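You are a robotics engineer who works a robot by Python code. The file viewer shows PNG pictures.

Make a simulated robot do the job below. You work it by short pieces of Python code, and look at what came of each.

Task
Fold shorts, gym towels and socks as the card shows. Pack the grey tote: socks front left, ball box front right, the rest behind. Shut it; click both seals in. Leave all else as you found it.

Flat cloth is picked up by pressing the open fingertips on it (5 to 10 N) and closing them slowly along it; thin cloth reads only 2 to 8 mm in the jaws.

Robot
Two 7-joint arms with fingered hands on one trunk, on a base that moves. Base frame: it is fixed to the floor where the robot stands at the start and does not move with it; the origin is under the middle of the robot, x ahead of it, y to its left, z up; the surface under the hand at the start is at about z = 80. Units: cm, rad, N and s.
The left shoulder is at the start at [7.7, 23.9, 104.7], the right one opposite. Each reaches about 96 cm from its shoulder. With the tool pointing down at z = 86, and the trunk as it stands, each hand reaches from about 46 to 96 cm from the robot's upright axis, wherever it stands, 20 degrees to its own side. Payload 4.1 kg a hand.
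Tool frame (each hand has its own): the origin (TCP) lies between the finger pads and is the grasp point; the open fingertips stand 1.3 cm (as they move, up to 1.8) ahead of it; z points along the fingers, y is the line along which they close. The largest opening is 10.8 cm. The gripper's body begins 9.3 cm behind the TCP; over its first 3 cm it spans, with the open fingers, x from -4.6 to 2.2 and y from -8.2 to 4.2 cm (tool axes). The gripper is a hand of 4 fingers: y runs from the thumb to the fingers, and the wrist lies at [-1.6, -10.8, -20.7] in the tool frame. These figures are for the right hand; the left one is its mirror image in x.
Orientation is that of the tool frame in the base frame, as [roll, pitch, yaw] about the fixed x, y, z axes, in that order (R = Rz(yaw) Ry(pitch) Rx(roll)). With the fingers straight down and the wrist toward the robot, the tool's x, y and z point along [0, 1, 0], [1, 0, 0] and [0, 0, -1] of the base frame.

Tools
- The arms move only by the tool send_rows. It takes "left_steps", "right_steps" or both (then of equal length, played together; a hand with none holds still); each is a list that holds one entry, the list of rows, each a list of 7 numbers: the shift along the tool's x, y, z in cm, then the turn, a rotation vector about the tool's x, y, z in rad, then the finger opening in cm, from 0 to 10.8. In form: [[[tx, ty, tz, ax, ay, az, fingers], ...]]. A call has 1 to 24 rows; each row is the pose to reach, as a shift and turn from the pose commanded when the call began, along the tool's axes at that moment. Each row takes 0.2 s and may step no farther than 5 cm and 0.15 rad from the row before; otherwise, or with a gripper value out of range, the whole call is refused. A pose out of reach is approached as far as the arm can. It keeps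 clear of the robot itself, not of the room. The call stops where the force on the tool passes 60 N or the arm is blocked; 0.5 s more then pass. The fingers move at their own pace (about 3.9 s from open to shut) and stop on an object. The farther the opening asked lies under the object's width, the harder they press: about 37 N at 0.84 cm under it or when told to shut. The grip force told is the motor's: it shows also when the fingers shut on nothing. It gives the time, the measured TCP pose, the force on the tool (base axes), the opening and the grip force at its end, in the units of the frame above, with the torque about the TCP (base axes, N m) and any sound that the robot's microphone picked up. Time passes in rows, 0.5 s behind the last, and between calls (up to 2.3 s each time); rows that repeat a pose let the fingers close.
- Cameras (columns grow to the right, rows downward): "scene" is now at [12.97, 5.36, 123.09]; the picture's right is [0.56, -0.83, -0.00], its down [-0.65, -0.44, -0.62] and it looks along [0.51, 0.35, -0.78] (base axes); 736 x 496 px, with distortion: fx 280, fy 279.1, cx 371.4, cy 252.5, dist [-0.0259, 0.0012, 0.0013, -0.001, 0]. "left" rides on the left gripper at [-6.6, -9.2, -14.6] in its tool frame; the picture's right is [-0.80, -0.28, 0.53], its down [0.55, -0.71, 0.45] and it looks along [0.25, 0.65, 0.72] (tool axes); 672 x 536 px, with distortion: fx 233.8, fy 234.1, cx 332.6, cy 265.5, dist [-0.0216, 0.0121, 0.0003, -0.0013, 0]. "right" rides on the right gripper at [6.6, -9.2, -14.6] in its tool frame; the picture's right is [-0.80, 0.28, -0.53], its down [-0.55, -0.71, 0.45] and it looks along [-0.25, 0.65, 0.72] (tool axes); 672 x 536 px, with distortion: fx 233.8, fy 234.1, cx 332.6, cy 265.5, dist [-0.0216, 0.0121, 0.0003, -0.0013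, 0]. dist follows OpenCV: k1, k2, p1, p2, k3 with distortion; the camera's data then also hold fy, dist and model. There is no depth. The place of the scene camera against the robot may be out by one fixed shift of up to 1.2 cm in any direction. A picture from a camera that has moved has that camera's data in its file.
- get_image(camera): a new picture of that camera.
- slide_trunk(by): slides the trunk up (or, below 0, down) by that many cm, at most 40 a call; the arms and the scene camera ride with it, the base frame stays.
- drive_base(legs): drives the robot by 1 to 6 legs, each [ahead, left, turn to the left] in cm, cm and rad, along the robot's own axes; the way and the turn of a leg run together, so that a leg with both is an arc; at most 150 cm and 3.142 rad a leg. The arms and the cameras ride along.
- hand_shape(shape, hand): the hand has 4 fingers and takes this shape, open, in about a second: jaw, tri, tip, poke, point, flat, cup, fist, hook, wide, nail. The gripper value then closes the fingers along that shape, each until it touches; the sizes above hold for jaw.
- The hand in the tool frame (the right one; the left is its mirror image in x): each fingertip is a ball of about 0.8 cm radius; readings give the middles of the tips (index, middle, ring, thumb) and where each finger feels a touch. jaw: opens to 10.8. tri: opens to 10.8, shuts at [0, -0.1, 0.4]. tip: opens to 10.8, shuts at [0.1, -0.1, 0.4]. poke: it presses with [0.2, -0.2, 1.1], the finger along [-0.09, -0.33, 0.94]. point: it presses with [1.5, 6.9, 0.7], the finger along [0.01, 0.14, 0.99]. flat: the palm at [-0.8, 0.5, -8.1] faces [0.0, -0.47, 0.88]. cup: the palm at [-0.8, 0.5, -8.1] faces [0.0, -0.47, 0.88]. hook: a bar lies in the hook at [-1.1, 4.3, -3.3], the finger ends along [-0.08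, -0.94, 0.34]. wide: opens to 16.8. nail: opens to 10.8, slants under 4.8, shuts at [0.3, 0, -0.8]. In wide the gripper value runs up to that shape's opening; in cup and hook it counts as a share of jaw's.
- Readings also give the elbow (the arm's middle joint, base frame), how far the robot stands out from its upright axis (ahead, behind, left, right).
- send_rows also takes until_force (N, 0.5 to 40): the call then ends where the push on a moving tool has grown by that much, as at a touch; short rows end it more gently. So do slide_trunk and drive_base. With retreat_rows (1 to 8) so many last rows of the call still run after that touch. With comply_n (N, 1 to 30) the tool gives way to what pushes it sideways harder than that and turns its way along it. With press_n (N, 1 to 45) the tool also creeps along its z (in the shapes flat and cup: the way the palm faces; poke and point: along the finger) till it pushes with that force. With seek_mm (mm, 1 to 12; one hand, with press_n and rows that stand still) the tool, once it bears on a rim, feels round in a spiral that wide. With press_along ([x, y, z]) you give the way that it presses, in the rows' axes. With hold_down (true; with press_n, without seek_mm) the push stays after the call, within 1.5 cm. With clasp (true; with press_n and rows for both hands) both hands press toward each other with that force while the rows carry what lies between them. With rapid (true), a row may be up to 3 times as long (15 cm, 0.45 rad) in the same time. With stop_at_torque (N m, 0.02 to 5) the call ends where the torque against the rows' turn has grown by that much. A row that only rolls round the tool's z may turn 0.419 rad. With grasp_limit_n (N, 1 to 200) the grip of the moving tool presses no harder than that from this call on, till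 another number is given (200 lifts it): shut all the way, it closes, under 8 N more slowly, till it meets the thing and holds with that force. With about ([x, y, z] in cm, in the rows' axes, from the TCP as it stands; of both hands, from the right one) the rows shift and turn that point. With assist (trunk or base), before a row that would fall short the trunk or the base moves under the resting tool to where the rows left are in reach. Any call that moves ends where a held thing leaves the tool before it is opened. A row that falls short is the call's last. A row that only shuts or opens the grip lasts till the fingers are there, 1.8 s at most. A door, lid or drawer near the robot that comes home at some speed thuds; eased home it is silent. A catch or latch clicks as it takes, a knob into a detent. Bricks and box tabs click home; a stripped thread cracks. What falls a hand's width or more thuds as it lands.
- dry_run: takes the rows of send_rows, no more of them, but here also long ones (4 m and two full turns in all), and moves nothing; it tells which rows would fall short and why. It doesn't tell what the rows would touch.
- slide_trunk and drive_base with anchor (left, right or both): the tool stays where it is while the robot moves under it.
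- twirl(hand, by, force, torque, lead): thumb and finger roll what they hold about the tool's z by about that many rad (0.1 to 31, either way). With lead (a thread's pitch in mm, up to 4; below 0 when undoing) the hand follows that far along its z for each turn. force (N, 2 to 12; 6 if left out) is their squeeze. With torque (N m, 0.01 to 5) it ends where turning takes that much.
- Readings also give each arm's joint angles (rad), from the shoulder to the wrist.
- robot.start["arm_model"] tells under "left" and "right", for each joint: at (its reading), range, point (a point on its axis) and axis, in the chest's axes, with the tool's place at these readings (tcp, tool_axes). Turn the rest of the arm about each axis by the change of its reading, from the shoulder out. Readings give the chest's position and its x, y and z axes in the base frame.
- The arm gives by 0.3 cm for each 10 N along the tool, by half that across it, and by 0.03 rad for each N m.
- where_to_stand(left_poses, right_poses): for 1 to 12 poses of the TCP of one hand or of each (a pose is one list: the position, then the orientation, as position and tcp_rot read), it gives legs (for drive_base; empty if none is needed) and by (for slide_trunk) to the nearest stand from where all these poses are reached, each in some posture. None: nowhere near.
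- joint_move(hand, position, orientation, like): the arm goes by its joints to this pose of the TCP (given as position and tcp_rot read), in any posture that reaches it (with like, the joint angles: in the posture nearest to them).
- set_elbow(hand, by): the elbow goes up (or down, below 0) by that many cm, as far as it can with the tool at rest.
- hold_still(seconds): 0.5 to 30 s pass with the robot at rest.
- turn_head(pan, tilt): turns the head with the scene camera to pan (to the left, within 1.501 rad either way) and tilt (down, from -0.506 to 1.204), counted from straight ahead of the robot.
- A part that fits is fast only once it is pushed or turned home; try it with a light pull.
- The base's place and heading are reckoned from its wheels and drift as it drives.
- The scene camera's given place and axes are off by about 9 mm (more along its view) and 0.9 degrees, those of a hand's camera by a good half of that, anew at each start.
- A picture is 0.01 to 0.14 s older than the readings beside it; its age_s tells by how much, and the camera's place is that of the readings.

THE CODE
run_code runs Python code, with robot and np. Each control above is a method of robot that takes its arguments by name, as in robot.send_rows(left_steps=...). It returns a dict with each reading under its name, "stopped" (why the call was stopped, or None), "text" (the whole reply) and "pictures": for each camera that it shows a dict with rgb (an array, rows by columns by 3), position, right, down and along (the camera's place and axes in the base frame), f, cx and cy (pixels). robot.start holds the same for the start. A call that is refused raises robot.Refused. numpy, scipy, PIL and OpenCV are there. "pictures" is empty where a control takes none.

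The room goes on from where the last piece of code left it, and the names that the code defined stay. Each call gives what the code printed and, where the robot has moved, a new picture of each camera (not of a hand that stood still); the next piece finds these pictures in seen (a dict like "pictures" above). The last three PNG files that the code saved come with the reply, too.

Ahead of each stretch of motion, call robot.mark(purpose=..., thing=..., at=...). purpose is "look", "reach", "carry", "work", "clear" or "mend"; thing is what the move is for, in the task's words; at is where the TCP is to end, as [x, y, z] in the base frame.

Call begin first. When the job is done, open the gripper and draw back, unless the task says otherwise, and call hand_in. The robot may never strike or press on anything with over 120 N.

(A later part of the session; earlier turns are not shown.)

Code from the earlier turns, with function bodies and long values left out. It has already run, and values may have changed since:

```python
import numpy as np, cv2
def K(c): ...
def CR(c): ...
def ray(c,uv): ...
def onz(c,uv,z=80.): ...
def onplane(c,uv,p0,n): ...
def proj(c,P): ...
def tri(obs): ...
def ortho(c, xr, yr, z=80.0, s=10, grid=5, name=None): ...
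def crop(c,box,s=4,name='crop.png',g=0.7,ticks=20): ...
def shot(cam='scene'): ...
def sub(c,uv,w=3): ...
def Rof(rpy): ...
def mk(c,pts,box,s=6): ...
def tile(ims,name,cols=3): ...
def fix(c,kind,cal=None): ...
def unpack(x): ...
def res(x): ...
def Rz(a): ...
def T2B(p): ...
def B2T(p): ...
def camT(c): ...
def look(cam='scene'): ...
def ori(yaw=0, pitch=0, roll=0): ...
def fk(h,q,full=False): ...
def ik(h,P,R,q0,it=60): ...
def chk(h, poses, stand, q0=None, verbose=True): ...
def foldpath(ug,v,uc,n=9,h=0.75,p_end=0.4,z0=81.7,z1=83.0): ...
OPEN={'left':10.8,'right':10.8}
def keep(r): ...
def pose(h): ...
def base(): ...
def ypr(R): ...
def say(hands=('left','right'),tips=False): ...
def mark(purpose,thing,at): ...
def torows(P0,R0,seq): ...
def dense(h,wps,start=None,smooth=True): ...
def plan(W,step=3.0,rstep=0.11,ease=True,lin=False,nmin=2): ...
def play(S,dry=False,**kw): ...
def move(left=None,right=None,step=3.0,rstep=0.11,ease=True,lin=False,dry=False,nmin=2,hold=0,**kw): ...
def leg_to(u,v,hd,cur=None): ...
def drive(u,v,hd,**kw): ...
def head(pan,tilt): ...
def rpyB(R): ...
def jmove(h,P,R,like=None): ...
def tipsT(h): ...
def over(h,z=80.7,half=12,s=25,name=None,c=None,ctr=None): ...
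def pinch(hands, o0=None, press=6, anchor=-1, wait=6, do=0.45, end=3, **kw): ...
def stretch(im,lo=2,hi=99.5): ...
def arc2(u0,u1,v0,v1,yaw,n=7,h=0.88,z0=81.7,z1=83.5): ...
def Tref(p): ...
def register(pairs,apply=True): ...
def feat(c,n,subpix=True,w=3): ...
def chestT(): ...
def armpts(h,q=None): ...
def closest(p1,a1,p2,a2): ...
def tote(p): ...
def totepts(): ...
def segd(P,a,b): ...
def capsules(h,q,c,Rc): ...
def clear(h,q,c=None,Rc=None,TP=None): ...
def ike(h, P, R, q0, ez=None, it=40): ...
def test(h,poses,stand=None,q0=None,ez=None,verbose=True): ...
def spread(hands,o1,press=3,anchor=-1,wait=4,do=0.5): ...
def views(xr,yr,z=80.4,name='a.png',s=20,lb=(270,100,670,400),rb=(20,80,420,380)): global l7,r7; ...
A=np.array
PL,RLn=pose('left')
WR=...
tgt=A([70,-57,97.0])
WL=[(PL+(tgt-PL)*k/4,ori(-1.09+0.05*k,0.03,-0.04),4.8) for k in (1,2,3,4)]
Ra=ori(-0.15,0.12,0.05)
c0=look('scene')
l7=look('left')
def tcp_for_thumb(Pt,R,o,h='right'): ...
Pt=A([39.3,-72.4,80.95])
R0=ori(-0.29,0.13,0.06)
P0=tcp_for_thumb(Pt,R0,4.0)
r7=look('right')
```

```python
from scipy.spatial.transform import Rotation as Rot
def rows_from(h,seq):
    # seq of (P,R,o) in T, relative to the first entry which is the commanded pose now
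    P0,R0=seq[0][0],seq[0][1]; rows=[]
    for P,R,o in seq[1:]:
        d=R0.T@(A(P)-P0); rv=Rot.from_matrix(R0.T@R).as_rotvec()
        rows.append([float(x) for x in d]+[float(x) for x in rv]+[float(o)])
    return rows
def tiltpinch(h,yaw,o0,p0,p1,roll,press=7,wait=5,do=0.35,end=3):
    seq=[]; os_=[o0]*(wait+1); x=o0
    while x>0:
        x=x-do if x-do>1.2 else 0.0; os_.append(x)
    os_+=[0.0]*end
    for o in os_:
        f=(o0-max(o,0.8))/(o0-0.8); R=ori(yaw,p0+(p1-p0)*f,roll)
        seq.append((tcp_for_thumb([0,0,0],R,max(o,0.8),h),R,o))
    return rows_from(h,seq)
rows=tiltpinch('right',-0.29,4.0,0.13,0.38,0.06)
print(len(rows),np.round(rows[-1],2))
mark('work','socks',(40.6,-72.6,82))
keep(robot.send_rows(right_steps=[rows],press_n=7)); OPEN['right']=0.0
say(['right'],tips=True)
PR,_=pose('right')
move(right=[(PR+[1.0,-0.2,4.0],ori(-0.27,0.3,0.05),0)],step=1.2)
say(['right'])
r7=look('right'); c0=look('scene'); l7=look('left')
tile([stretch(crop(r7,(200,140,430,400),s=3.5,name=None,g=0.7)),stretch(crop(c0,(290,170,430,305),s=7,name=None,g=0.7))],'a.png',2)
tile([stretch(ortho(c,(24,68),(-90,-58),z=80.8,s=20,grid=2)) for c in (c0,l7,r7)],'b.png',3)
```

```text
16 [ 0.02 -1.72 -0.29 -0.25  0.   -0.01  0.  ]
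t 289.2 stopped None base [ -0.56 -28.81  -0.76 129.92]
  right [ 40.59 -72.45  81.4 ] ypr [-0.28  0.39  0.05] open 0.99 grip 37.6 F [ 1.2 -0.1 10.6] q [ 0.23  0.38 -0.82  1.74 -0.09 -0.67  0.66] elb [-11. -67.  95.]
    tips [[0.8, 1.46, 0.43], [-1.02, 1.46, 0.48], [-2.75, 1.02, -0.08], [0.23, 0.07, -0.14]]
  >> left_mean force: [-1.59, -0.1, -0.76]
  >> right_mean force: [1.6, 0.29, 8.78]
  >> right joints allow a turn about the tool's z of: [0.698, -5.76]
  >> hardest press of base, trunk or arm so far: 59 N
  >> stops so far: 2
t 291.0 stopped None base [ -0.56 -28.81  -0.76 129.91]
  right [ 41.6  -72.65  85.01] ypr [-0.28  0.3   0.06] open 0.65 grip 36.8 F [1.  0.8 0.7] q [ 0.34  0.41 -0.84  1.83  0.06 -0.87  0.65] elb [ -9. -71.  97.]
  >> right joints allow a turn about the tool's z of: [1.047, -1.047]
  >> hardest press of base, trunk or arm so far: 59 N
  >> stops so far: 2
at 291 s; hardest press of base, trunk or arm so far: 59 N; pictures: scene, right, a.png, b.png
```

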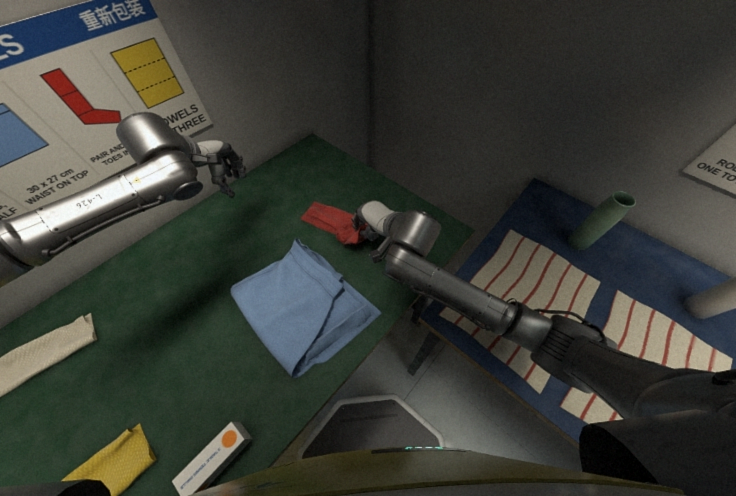

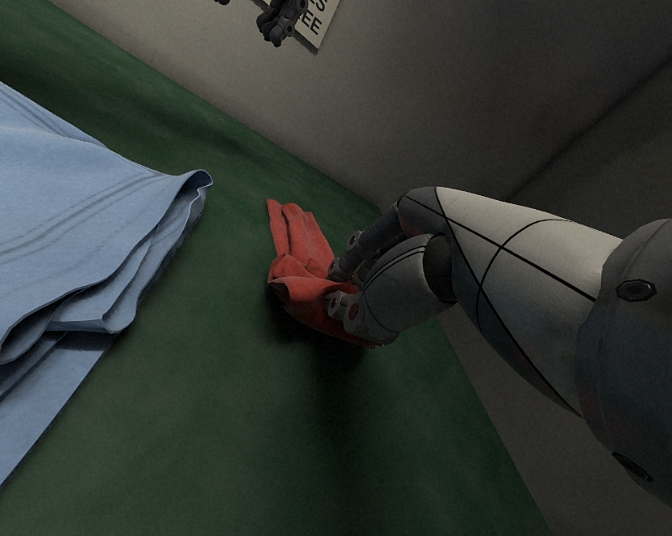

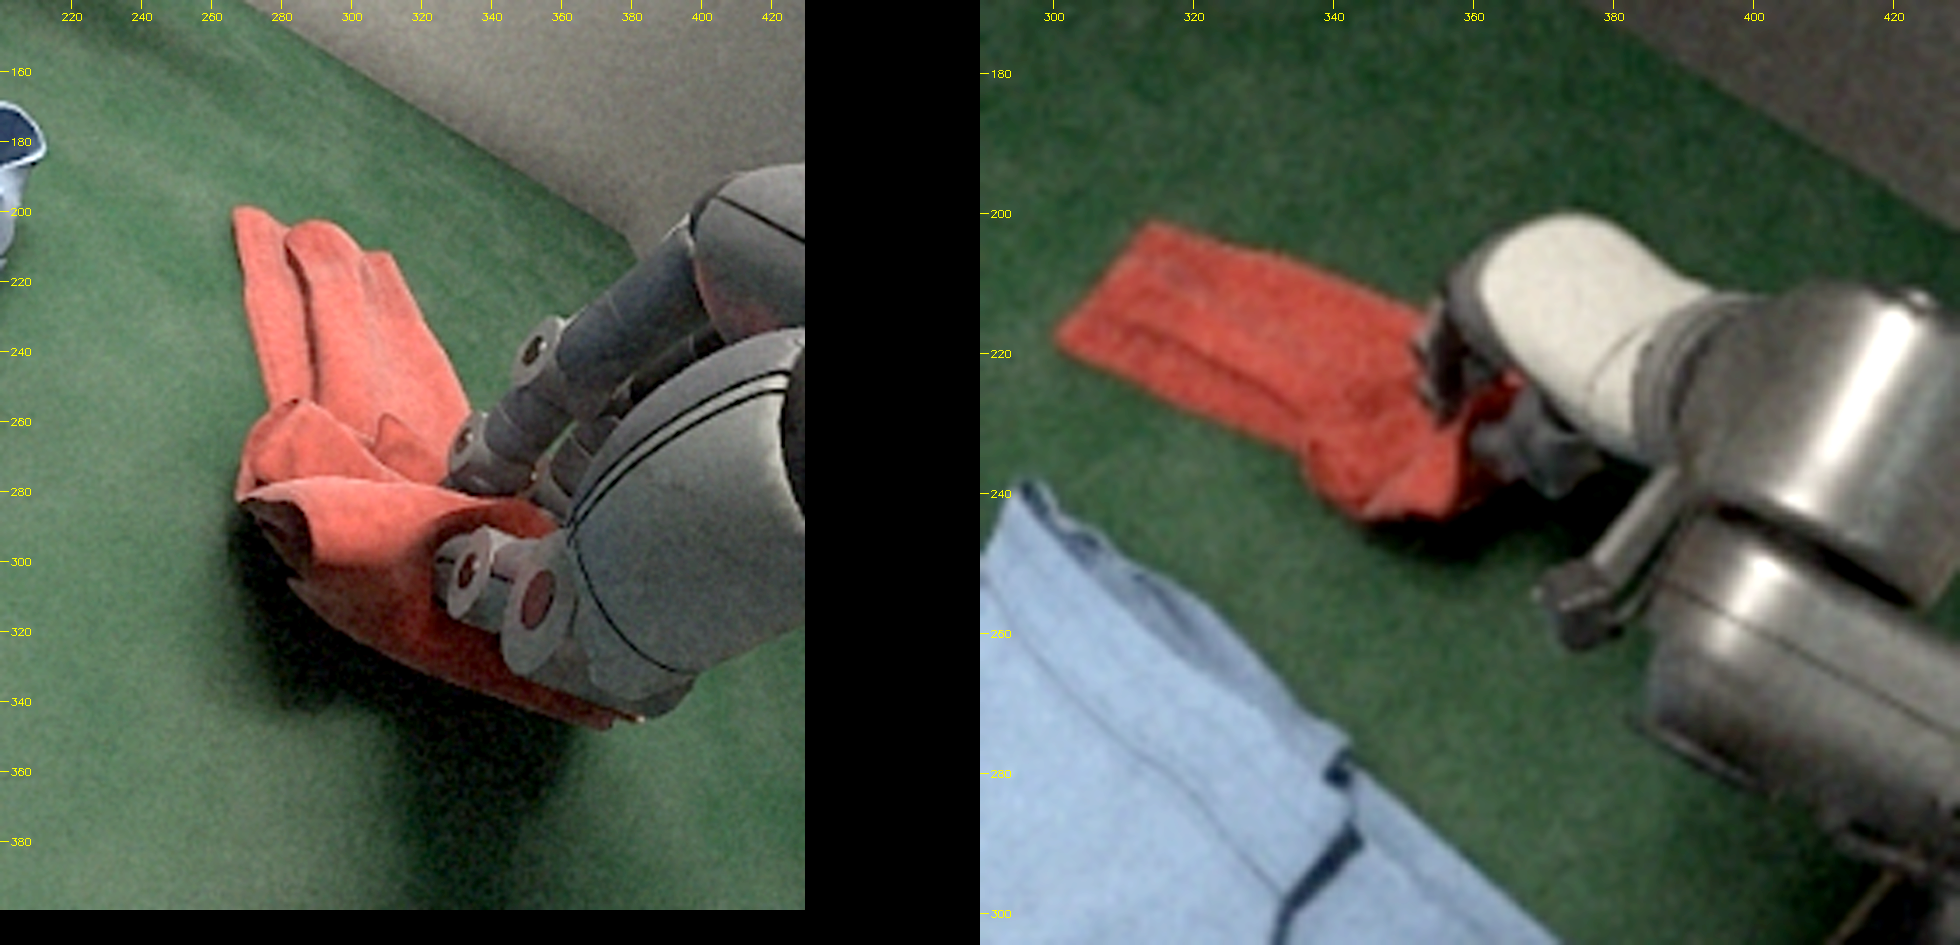

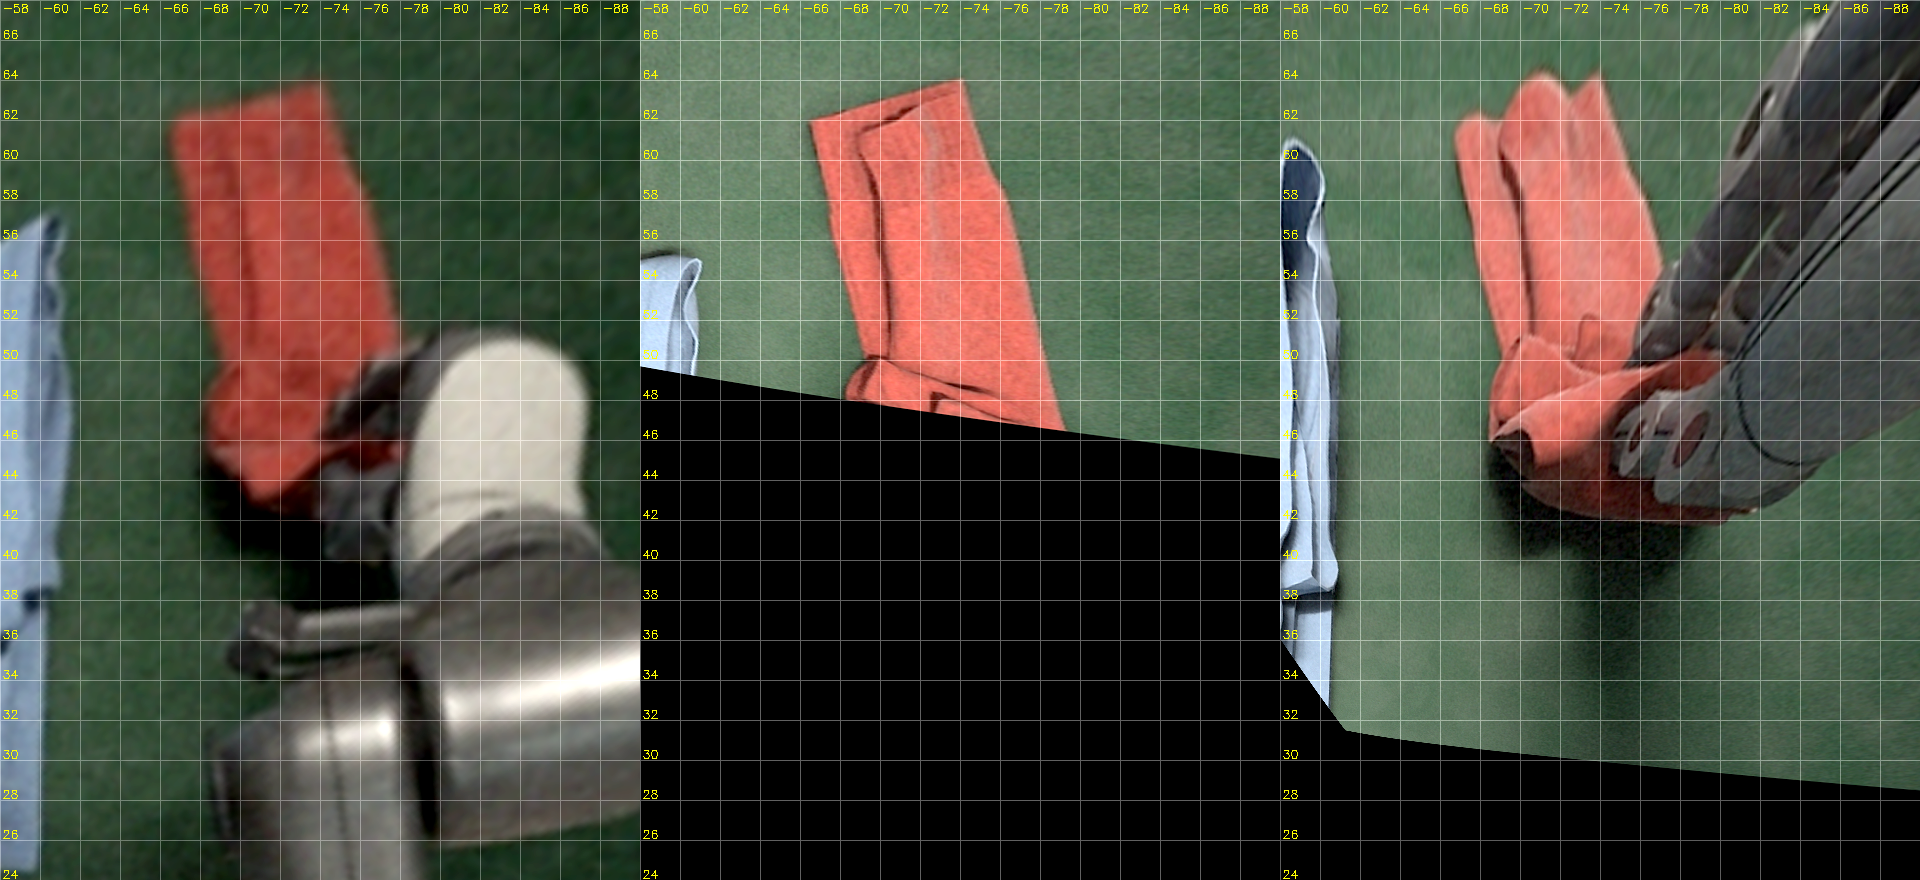

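```python
WR=[(A([45.5,-73.2,90.0]),ori(-0.12,0.1,0.04),0),(A([51.5,-73.0,92.4]),ori(0.1,-0.15,0.02),0),(A([57.2,-71.8,89.6]),ori(0.3,-0.42,0.0),0),(A([60.6,-70.8,84.6]),ori(0.38,-0.62,0.0),0)]
PL,_=pose('left'); tgt=A([62,-42,99.0])
WL=[(PL+(tgt-PL)*f,ori(-0.89+0.3*f,0.03,-0.04),4.8) for f in (0.35,0.7,0.9,1)]
test('right',[(w[0],w[1]) for w in WR]+[(A([63,-70.3,83.5]),ori(0.38,-0.62,0))]); test('left',[(w[0],w[1]) for w in WL])
print(move(left=WL,right=WR,step=1.5,dry=True))
```

```text
right [ 45.5 -73.2  90. ] err 0.0 margin 0.73 j3 elbow [ -1. -78. 104.] clear palm 13.8 fore 16.8
right [ 51.5 -73.   92.4] err 0.0 margin 0.76 j1 elbow [ 10. -79. 112.] clear palm 16.0 fore 25.7
right [ 57.2 -71.8  89.6] err 0.0 margin 0.40 j1 elbow [ 23. -68. 119.] clear palm 12.4 fore 28.6
right [ 60.6 -70.8  84.6] err 22.9 margin 0.21 j1 elbow [ 25. -61. 117.] clear palm 5.3 fore 22.6
right [ 63.  -70.3  83.5] err 45.0 margin 0.54 j3 elbow [  9. -84. 121.] clear palm 7.0 fore 24.5
left [ 67.18 -51.76  97.68] err 0.0 margin 0.49 j3 elbow [ 58.  -8. 118.] clear palm 20.1 fore 27.4
left [ 64.39 -46.5   98.39] err 0.0 margin 0.31 j3 elbow [ 56.  -3. 119.] clear palm 22.2 fore 26.7
left [ 62.8 -43.5  98.8] err 0.0 margin 0.22 j3 elbow [ 55.  -1. 120.] clear palm 22.6 fore 25.5
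left [ 62. -42.  99.] err 0.0 margin 0.18 j3 elbow [ 55.   0. 120.] clear palm 22.8 fore 25.1
right hand would fall short: row 15, 16, 17, 18, 19 (row 15: the arm is stretched; short by 0.7 cm and 0.035 rad; no clear posture reaches the last pose from here; it does with the base 7.1 cm ahead and 7.1 to the left and the trunk moved by -15.0; with assist the robot looks for a place from which the rows are in reach)
left fingertips at the last pose, as now bent (base frame): [[71.1, -34.0, 98.7], [71.9, -32.3, 98.6], [72.7, -30.8, 99.0], [65.8, -30.2, 98.6]]
right fingertips at the last pose, as now bent (base frame): [[72.0, -59.3, 83.3], [72.9, -61.0, 83.4], [73.6, -62.6, 84.2], [71.5, -60.3, 84.7]]
None
at 291 s; hardest press of base, trunk or arm so far: 59 N; pictures: scene
```

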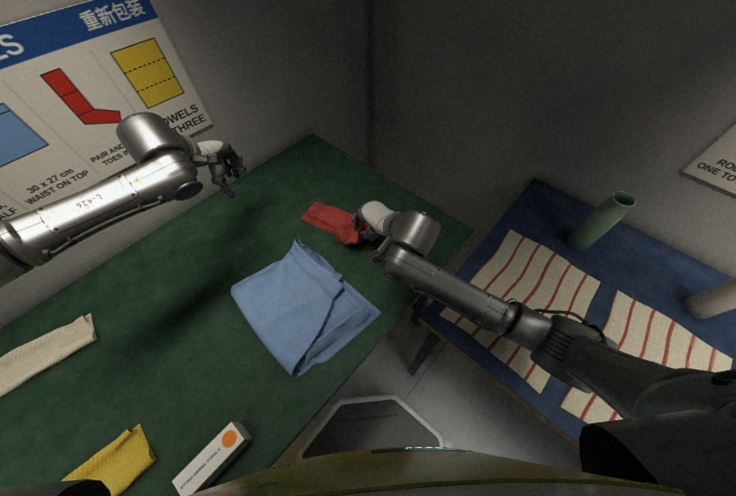

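```python
for yaw,p,ro in [(0.38,-0.2,0),(0.38,-0.3,0),(0.38,-0.4,0),(0.38,-0.3,0.2),(0.38,-0.3,-0.2),(0.38,-0.45,-0.3),(0.38,-0.45,0.3)]:
    print(yaw,p,ro)
    test('right',[(A([51.5,-73.0,92.4]),ori(0.1,-0.1,ro/2)),(A([60.6,-70.8,84.6]),ori(yaw,p,ro)),(A([62.5,-70.3,84]),ori(yaw,p,ro))])
print(ori(0,0,0.2).round(2))
```

```text
0.38 -0.2 0
right [ 51.5 -73.   92.4] err 0.0 margin 0.78 j1 elbow [  9. -79. 111.] clear palm 16.1 fore 24.9
right [ 60.6 -70.8  84.6] err 0.0 margin 0.28 j1 elbow [ 24. -64. 118.] clear palm 8.1 fore 23.9
right [ 62.5 -70.3  84. ] err 3.3 margin 0.20 j3 elbow [ 25. -61. 118.] clear palm 6.9 fore 22.9
0.38 -0.3 0
right [ 51.5 -73.   92.4] err 0.0 margin 0.78 j1 elbow [  9. -79. 111.] clear palm 16.1 fore 24.9
right [ 60.6 -70.8  84.6] err 5.7 margin 0.01 j3 elbow [ 27. -57. 120.] clear palm 7.5 fore 24.1
right [ 62.5 -70.3  84. ] err 6.2 margin 0.16 j3 elbow [ 26. -60. 119.] clear palm 6.2 fore 22.7
0.38 -0.4 0
right [ 51.5 -73.   92.4] err 0.0 margin 0.78 j1 elbow [  9. -79. 111.] clear palm 16.1 fore 24.9
right [ 60.6 -70.8  84.6] err 6.6 margin 0.01 j3 elbow [ 26. -57. 119.] clear palm 6.4 fore 23.3
right [ 62.5 -70.3  84. ] err 16.0 margin 0.60 j1 elbow [ 20. -75. 121.] clear palm 7.3 fore 23.6
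0.38 -0.3 0.2
right [ 51.5 -73.   92.4] err 0.0 margin 0.79 j1 elbow [  9. -79. 112.] clear palm 15.9 fore 25.5
right [ 60.6 -70.8  84.6] err 9.9 margin 0.48 j1 elbow [ 19. -71. 114.] clear palm 4.7 fore 21.4
right [ 62.5 -70.3  84. ] err 11.8 margin 0.40 j1 elbow [ 21. -68. 115.] clear palm 4.9 fore 21.5
0.38 -0.3 -0.2
right [ 51.5 -73.   92.4] err 0.0 margin 0.76 j1 elbow [  9. -78. 111.] clear palm 16.2 fore 24.2
right [ 60.6 -70.8  84.6] err 0.0 margin 0.33 j1 elbow [ 23. -66. 116.] clear palm 7.9 fore 22.3
right [ 62.5 -70.3  84. ] err 1.5 margin 0.25 j1 elbow [ 25. -62. 119.] clear palm 6.9 fore 21.5
0.38 -0.45 -0.3
right [ 51.5 -73.   92.4] err 0.0 margin 0.75 j1 elbow [  9. -78. 110.] clear palm 16.2 fore 23.9
right [ 60.6 -70.8  84.6] err 0.6 margin 0.14 j1 elbow [ 26. -58. 119.] clear palm 7.3 fore 21.8
right [ 62.5 -70.3  84. ] err 4.7 margin 0.25 j1 elbow [ 25. -62. 119.] clear palm 5.7 fore 20.2
0.38 -0.45 0.3
right [ 51.5 -73.   92.4] err 0.0 margin 0.80 j1 elbow [  9. -80. 112.] clear palm 15.8 fore 25.7
right [ 60.6 -70.8  84.6] err 56.5 margin 0.03 j3 elbow [ 29. -53. 129.] clear palm 23.1 fore 26.3
right [ 62.5 -70.3  84. ] err 39.7 margin 0.69 j3 elbow [  6. -81. 112.] clear palm 5.0 fore 21.9
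[[ 0.    1.    0.  ]
 [ 0.98  0.    0.2 ]
 [ 0.2   0.   -0.98]]
at 291 s; hardest press of base, trunk or arm so far: 59 N; pictures: none, as the robot has not moved
```

```python
PR,RRn=pose('right'); PL,_=pose('left')
move(left=[(A([62,-48,98.0]),ori(-0.6,0.03,-0.04),4.8)],right=[(A([31.8,-72.9,85.6]),ori(-0.25,0.28,0.05),0)],step=1.6)
say()
r7=look('right'); c0=look('scene'); l7=look('left')
tile([stretch(ortho(c,(20,64),(-90,-58),z=80.8,s=20,grid=2)) for c in (c0,l7,r7)],'b.png',3)
```

```text
t 293.6 stopped None base [ -0.56 -28.81  -0.76 129.9 ]
  left [ 62.02 -48.04  98.  ] ypr [-0.6   0.03 -0.05] open 4.71 grip 0.0 F [-1.6 -0.7 -0.6] q [ 0.57  1.14 -0.9   2.24  0.46 -1.33  1.4 ] elb [ 56.  -5. 117.]
  right [ 31.85 -72.91  85.64] ypr [-0.25  0.28  0.05] open 0.62 grip 37.0 F [ 1.4 -0.2  1.2] q [ 0.18  0.6  -0.82  2.07  0.09 -0.87  0.63] elb [-18. -72.  98.]
  >> left joints allow a turn about the tool's z of: [4.363, -1.571]
  >> right joints allow a turn about the tool's z of: [1.396, -1.047]
  >> hardest press of base, trunk or arm so far: 59 N
  >> stops so far: 2
at 294 s; hardest press of base, trunk or arm so far: 59 N; pictures: scene, right, left, b.png
```

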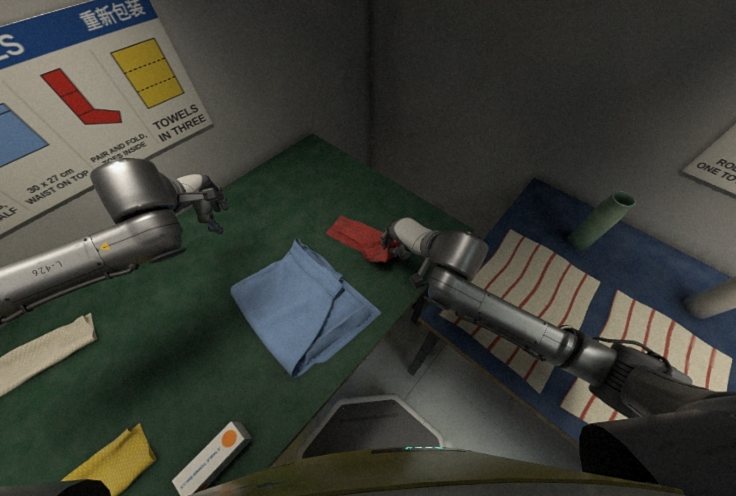

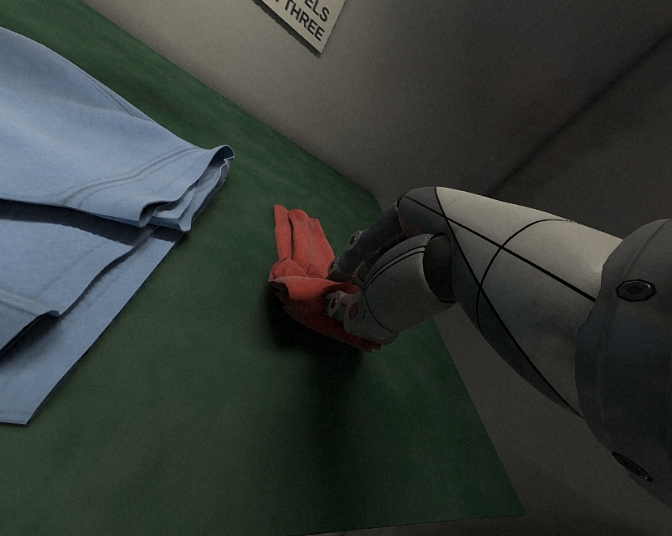

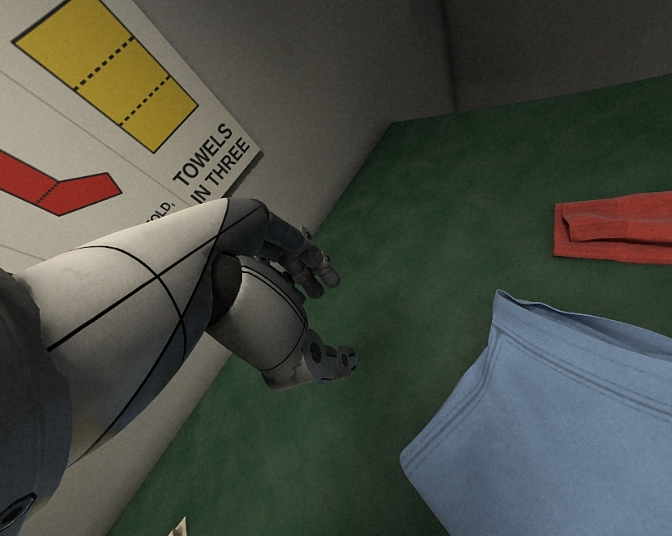

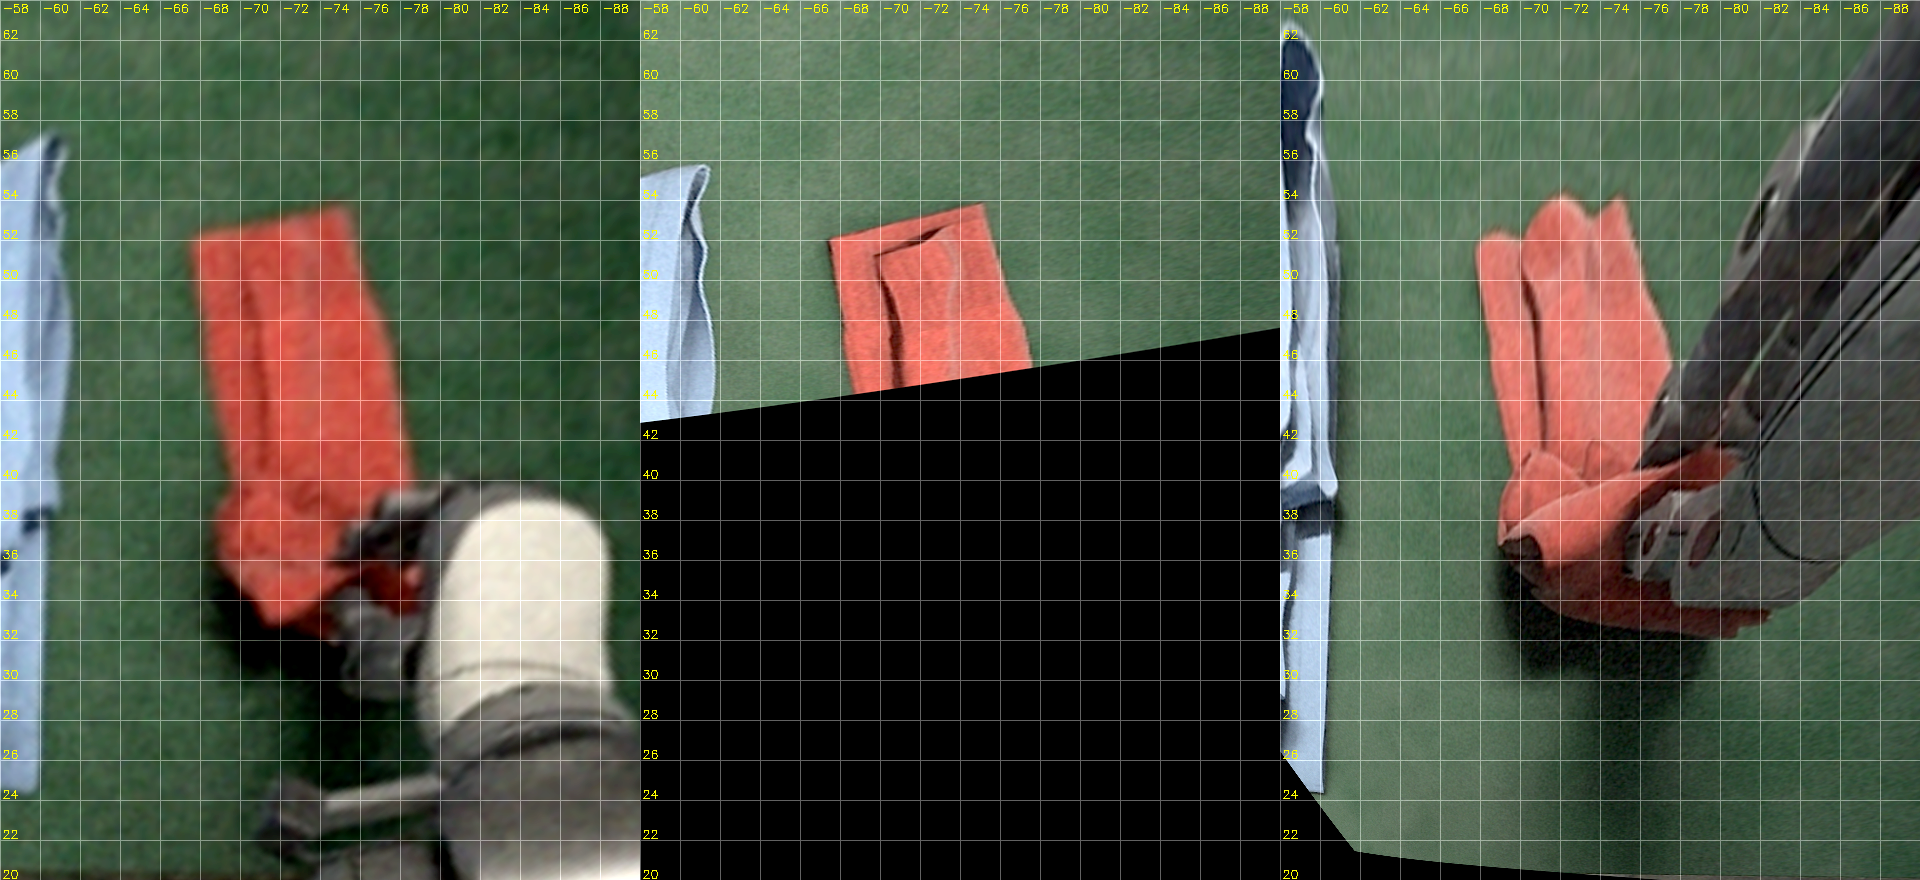

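```python
WR=[(A([35.2,-73.3,89.8]),ori(-0.12,0.1,0.03),0),(A([41.0,-73.3,91.7]),ori(0.05,-0.15,0.0),0),(A([47.2,-72.5,89.4]),ori(0.22,-0.4,-0.03),0),(A([50.6,-71.8,84.8]),ori(0.3,-0.55,-0.05),0)]
test('right',[(w[0],w[1]) for w in WR]+[(A([53,-71.3,84]),ori(0.3,-0.55,-0.05))])
mark('work','socks',WR[-1][0])
move(right=WR,step=1.4)
say(['right'])
r7=look('right'); c0=look('scene'); l7=look('left')
tile([stretch(crop(r7,(200,200,430,460),s=3.5,name=None,g=0.7)),stretch(crop(c0,(290,170,430,305),s=7,name=None,g=0.7))],'a.png',2)
tile([stretch(ortho(c,(26,64),(-90,-58),z=81,s=20,grid=2)) for c in (c0,l7,r7)],'b.png',3)
```

```text
right [ 35.2 -73.3  89.8] err 0.0 margin 0.44 j3 elbow [-11. -79. 103.] clear palm 13.6 fore 16.3
right [ 41.  -73.3  91.7] err 0.0 margin 0.66 j3 elbow [  0. -82. 109.] clear palm 15.3 fore 22.9
right [ 47.2 -72.5  89.4] err 0.0 margin 0.67 j5 elbow [ 12. -79. 113.] clear palm 12.3 fore 27.4
right [ 50.6 -71.8  84.8] err 0.0 margin 0.52 j1 elbow [ 19. -72. 115.] clear palm 7.1 fore 23.3
right [ 53.  -71.3  84. ] err 0.0 margin 0.39 j1 elbow [ 22. -68. 116.] clear palm 6.3 fore 22.6
t 298.2 stopped None base [ -0.56 -28.82  -0.76 129.93]
  right [ 50.61 -71.85  84.71] ypr [ 0.3  -0.55 -0.05] open 0.55 grip 36.8 F [-0.7  0.1 -1. ] q [ 1.12  0.13 -1.17  1.01  1.04 -1.34 -0.03] elb [ 18. -72. 114.]
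  >> right joints allow a turn about the tool's z of: [1.571, -0.349]
  >> hardest press of base, trunk or arm so far: 59 N
  >> stops so far: 2
at 298 s; hardest press of base, trunk or arm so far: 59 N; pictures: scene, right, a.png, b.png
```

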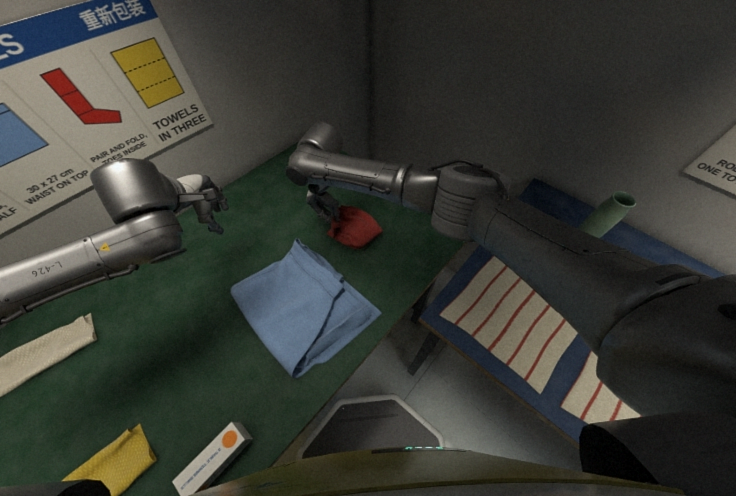

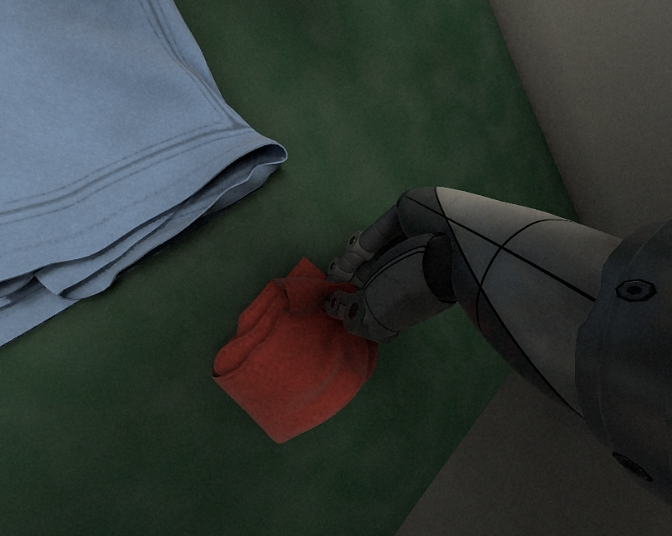

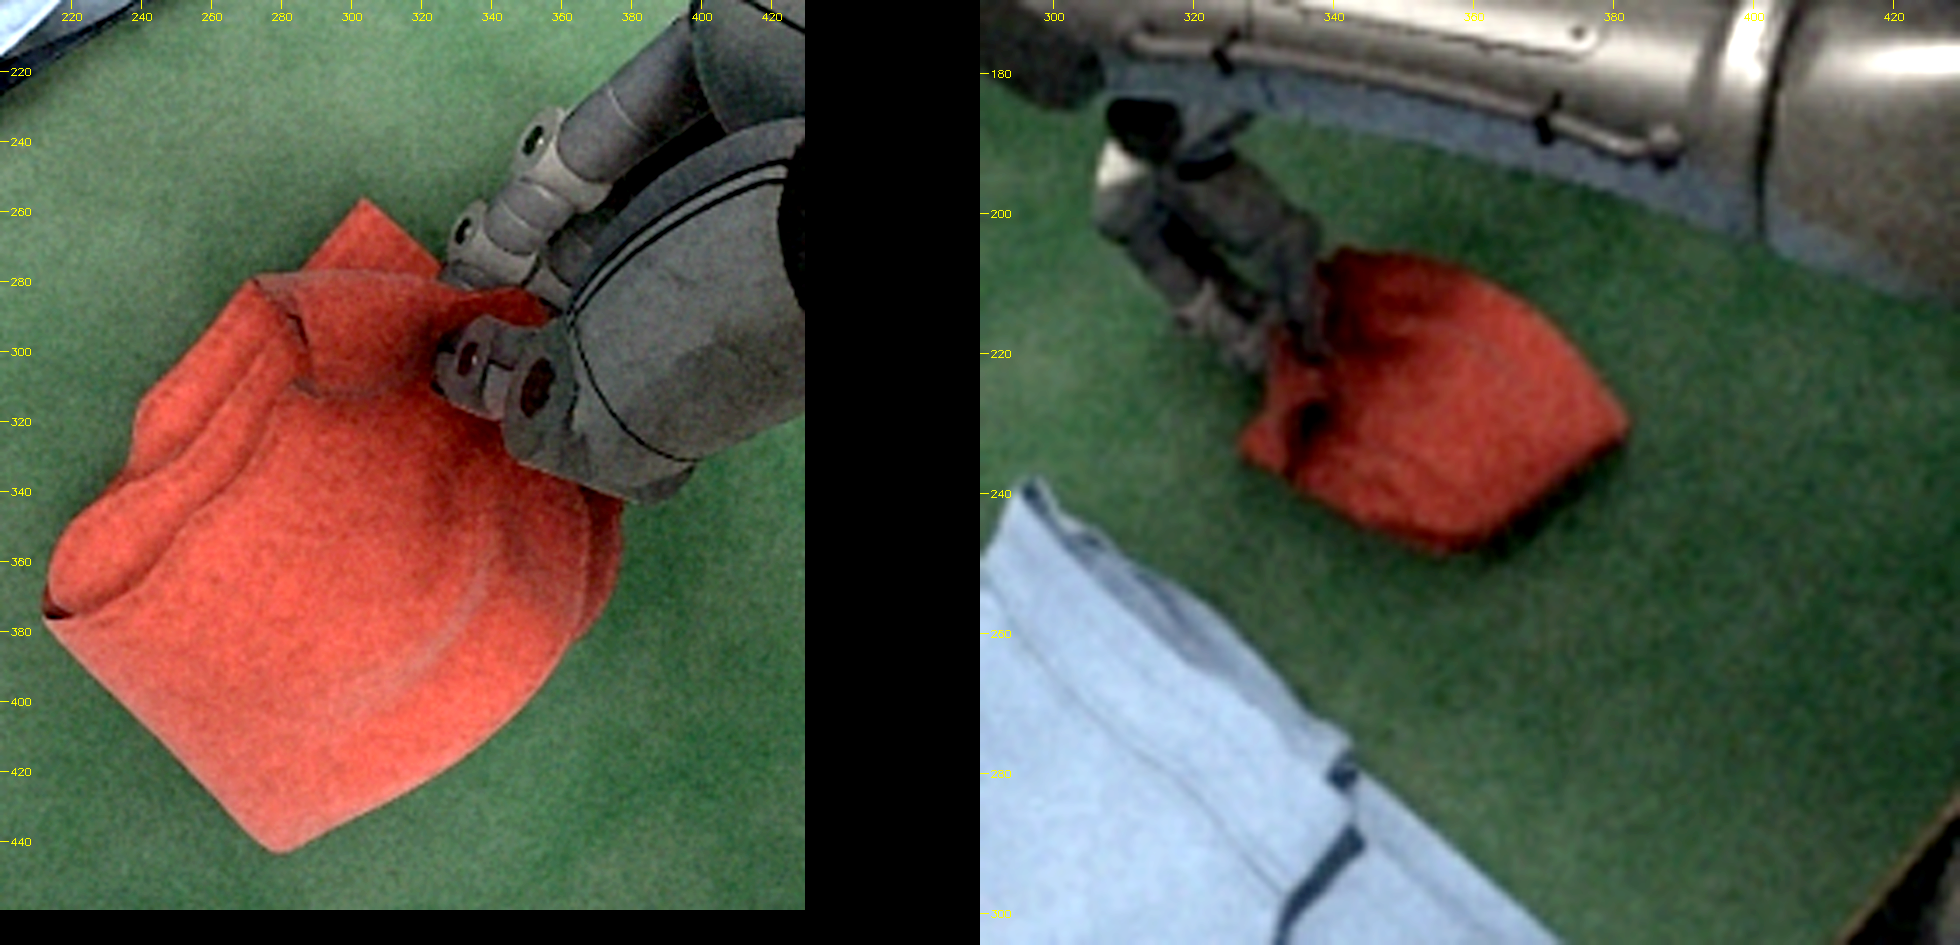

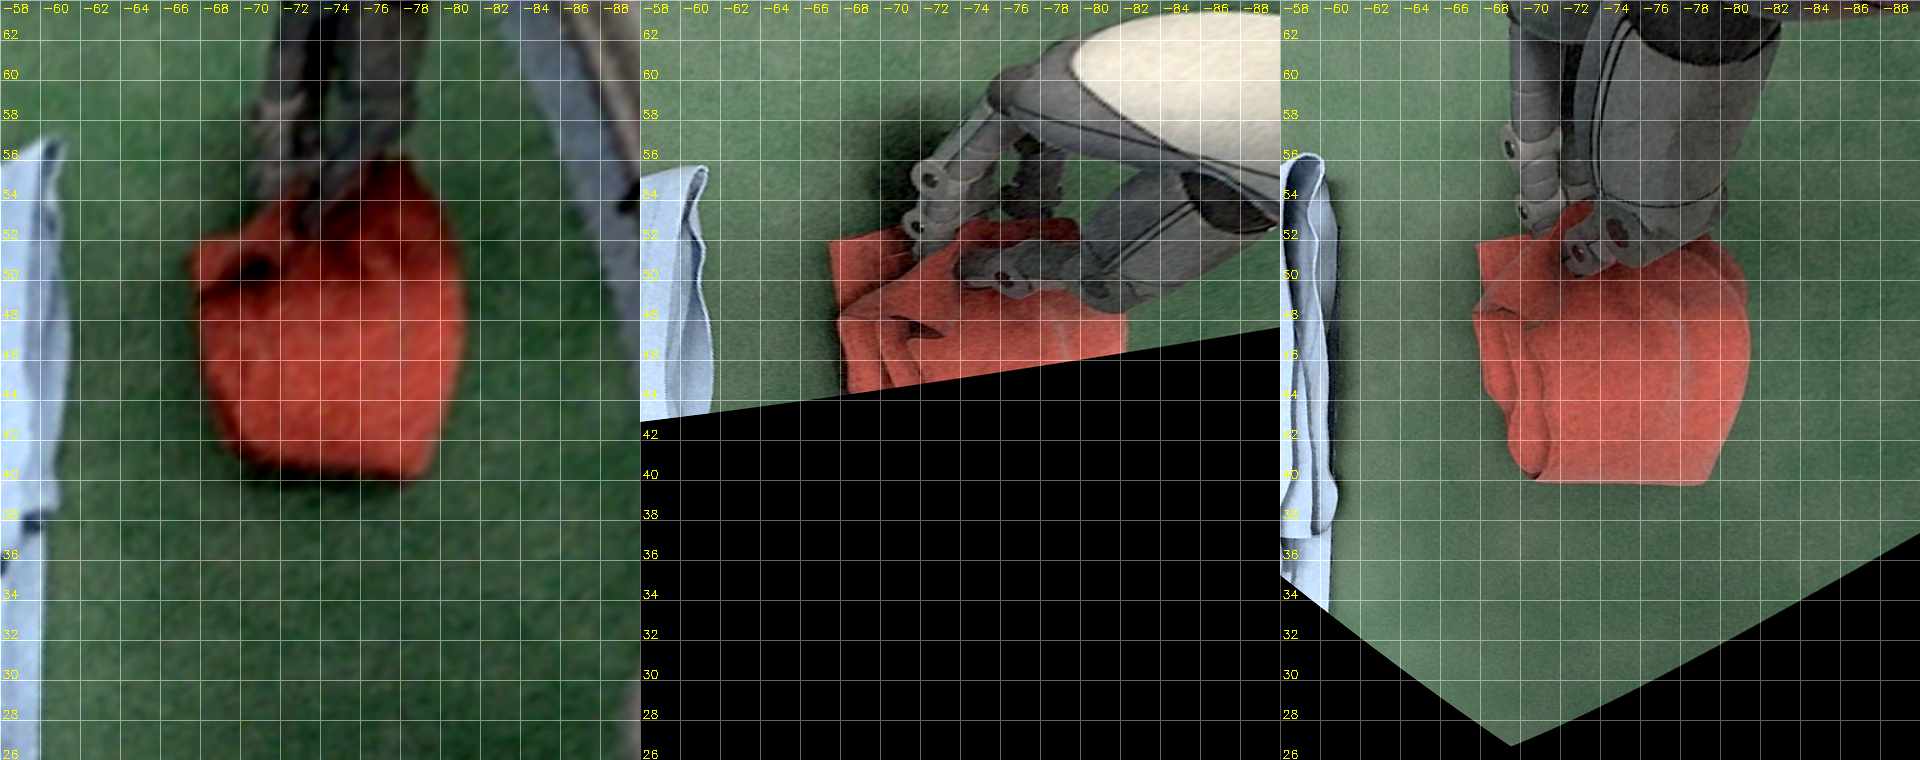

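```python
Rb=ori(0.3,-0.55,-0.05)
move(right=[(A([51.7,-70.9,83.4]),Rb,0)],step=0.8)
mark('clear','socks',(47,-74,95))
move(right=[(A([51.9,-70.9,83.4]),Rb,1.6),(A([52.5,-70.7,83.3]),Rb,3.0)],step=0.3,hold=2)
move(right=[(A([54.8,-70.3,84.2]),ori(0.27,-0.48,-0.05),3.2),(A([54,-71.5,90]),ori(0.15,-0.25,0),3.4),(A([47,-76,93]),ori(0.0,-0.05,0.02),3.4)],step=1.8)
say(['right'])
r7=look('right'); c0=look('scene'); l7=look('left')
tile([stretch(crop(r7,(150,200,380,460),s=3.5,name=None,g=0.7)),stretch(crop(c0,(290,170,430,305),s=7,name=None,g=0.7))],'a.png',2)
tile([stretch(ortho(c,(26,64),(-90,-58),z=82,s=20,grid=2)) for c in (c0,l7,r7)],'b.png',3)
```

```text
t 305.6 stopped None base [ -0.56 -28.82  -0.76 129.91]
  right [ 46.99 -75.95  92.97] ypr [ 0.   -0.05  0.02] open 3.51 grip 0.2 F [1.6 1.4 1. ] q [ 0.86  0.51 -0.94  1.69  0.79 -1.16  0.4 ] elb [  3. -81. 110.]
  >> right joints allow a turn about the tool's z of: [1.92, -1.745]
  >> hardest press of base, trunk or arm so far: 59 N
  >> stops so far: 2
at 306 s; hardest press of base, trunk or arm so far: 59 N; pictures: scene, right, a.png, b.png
```

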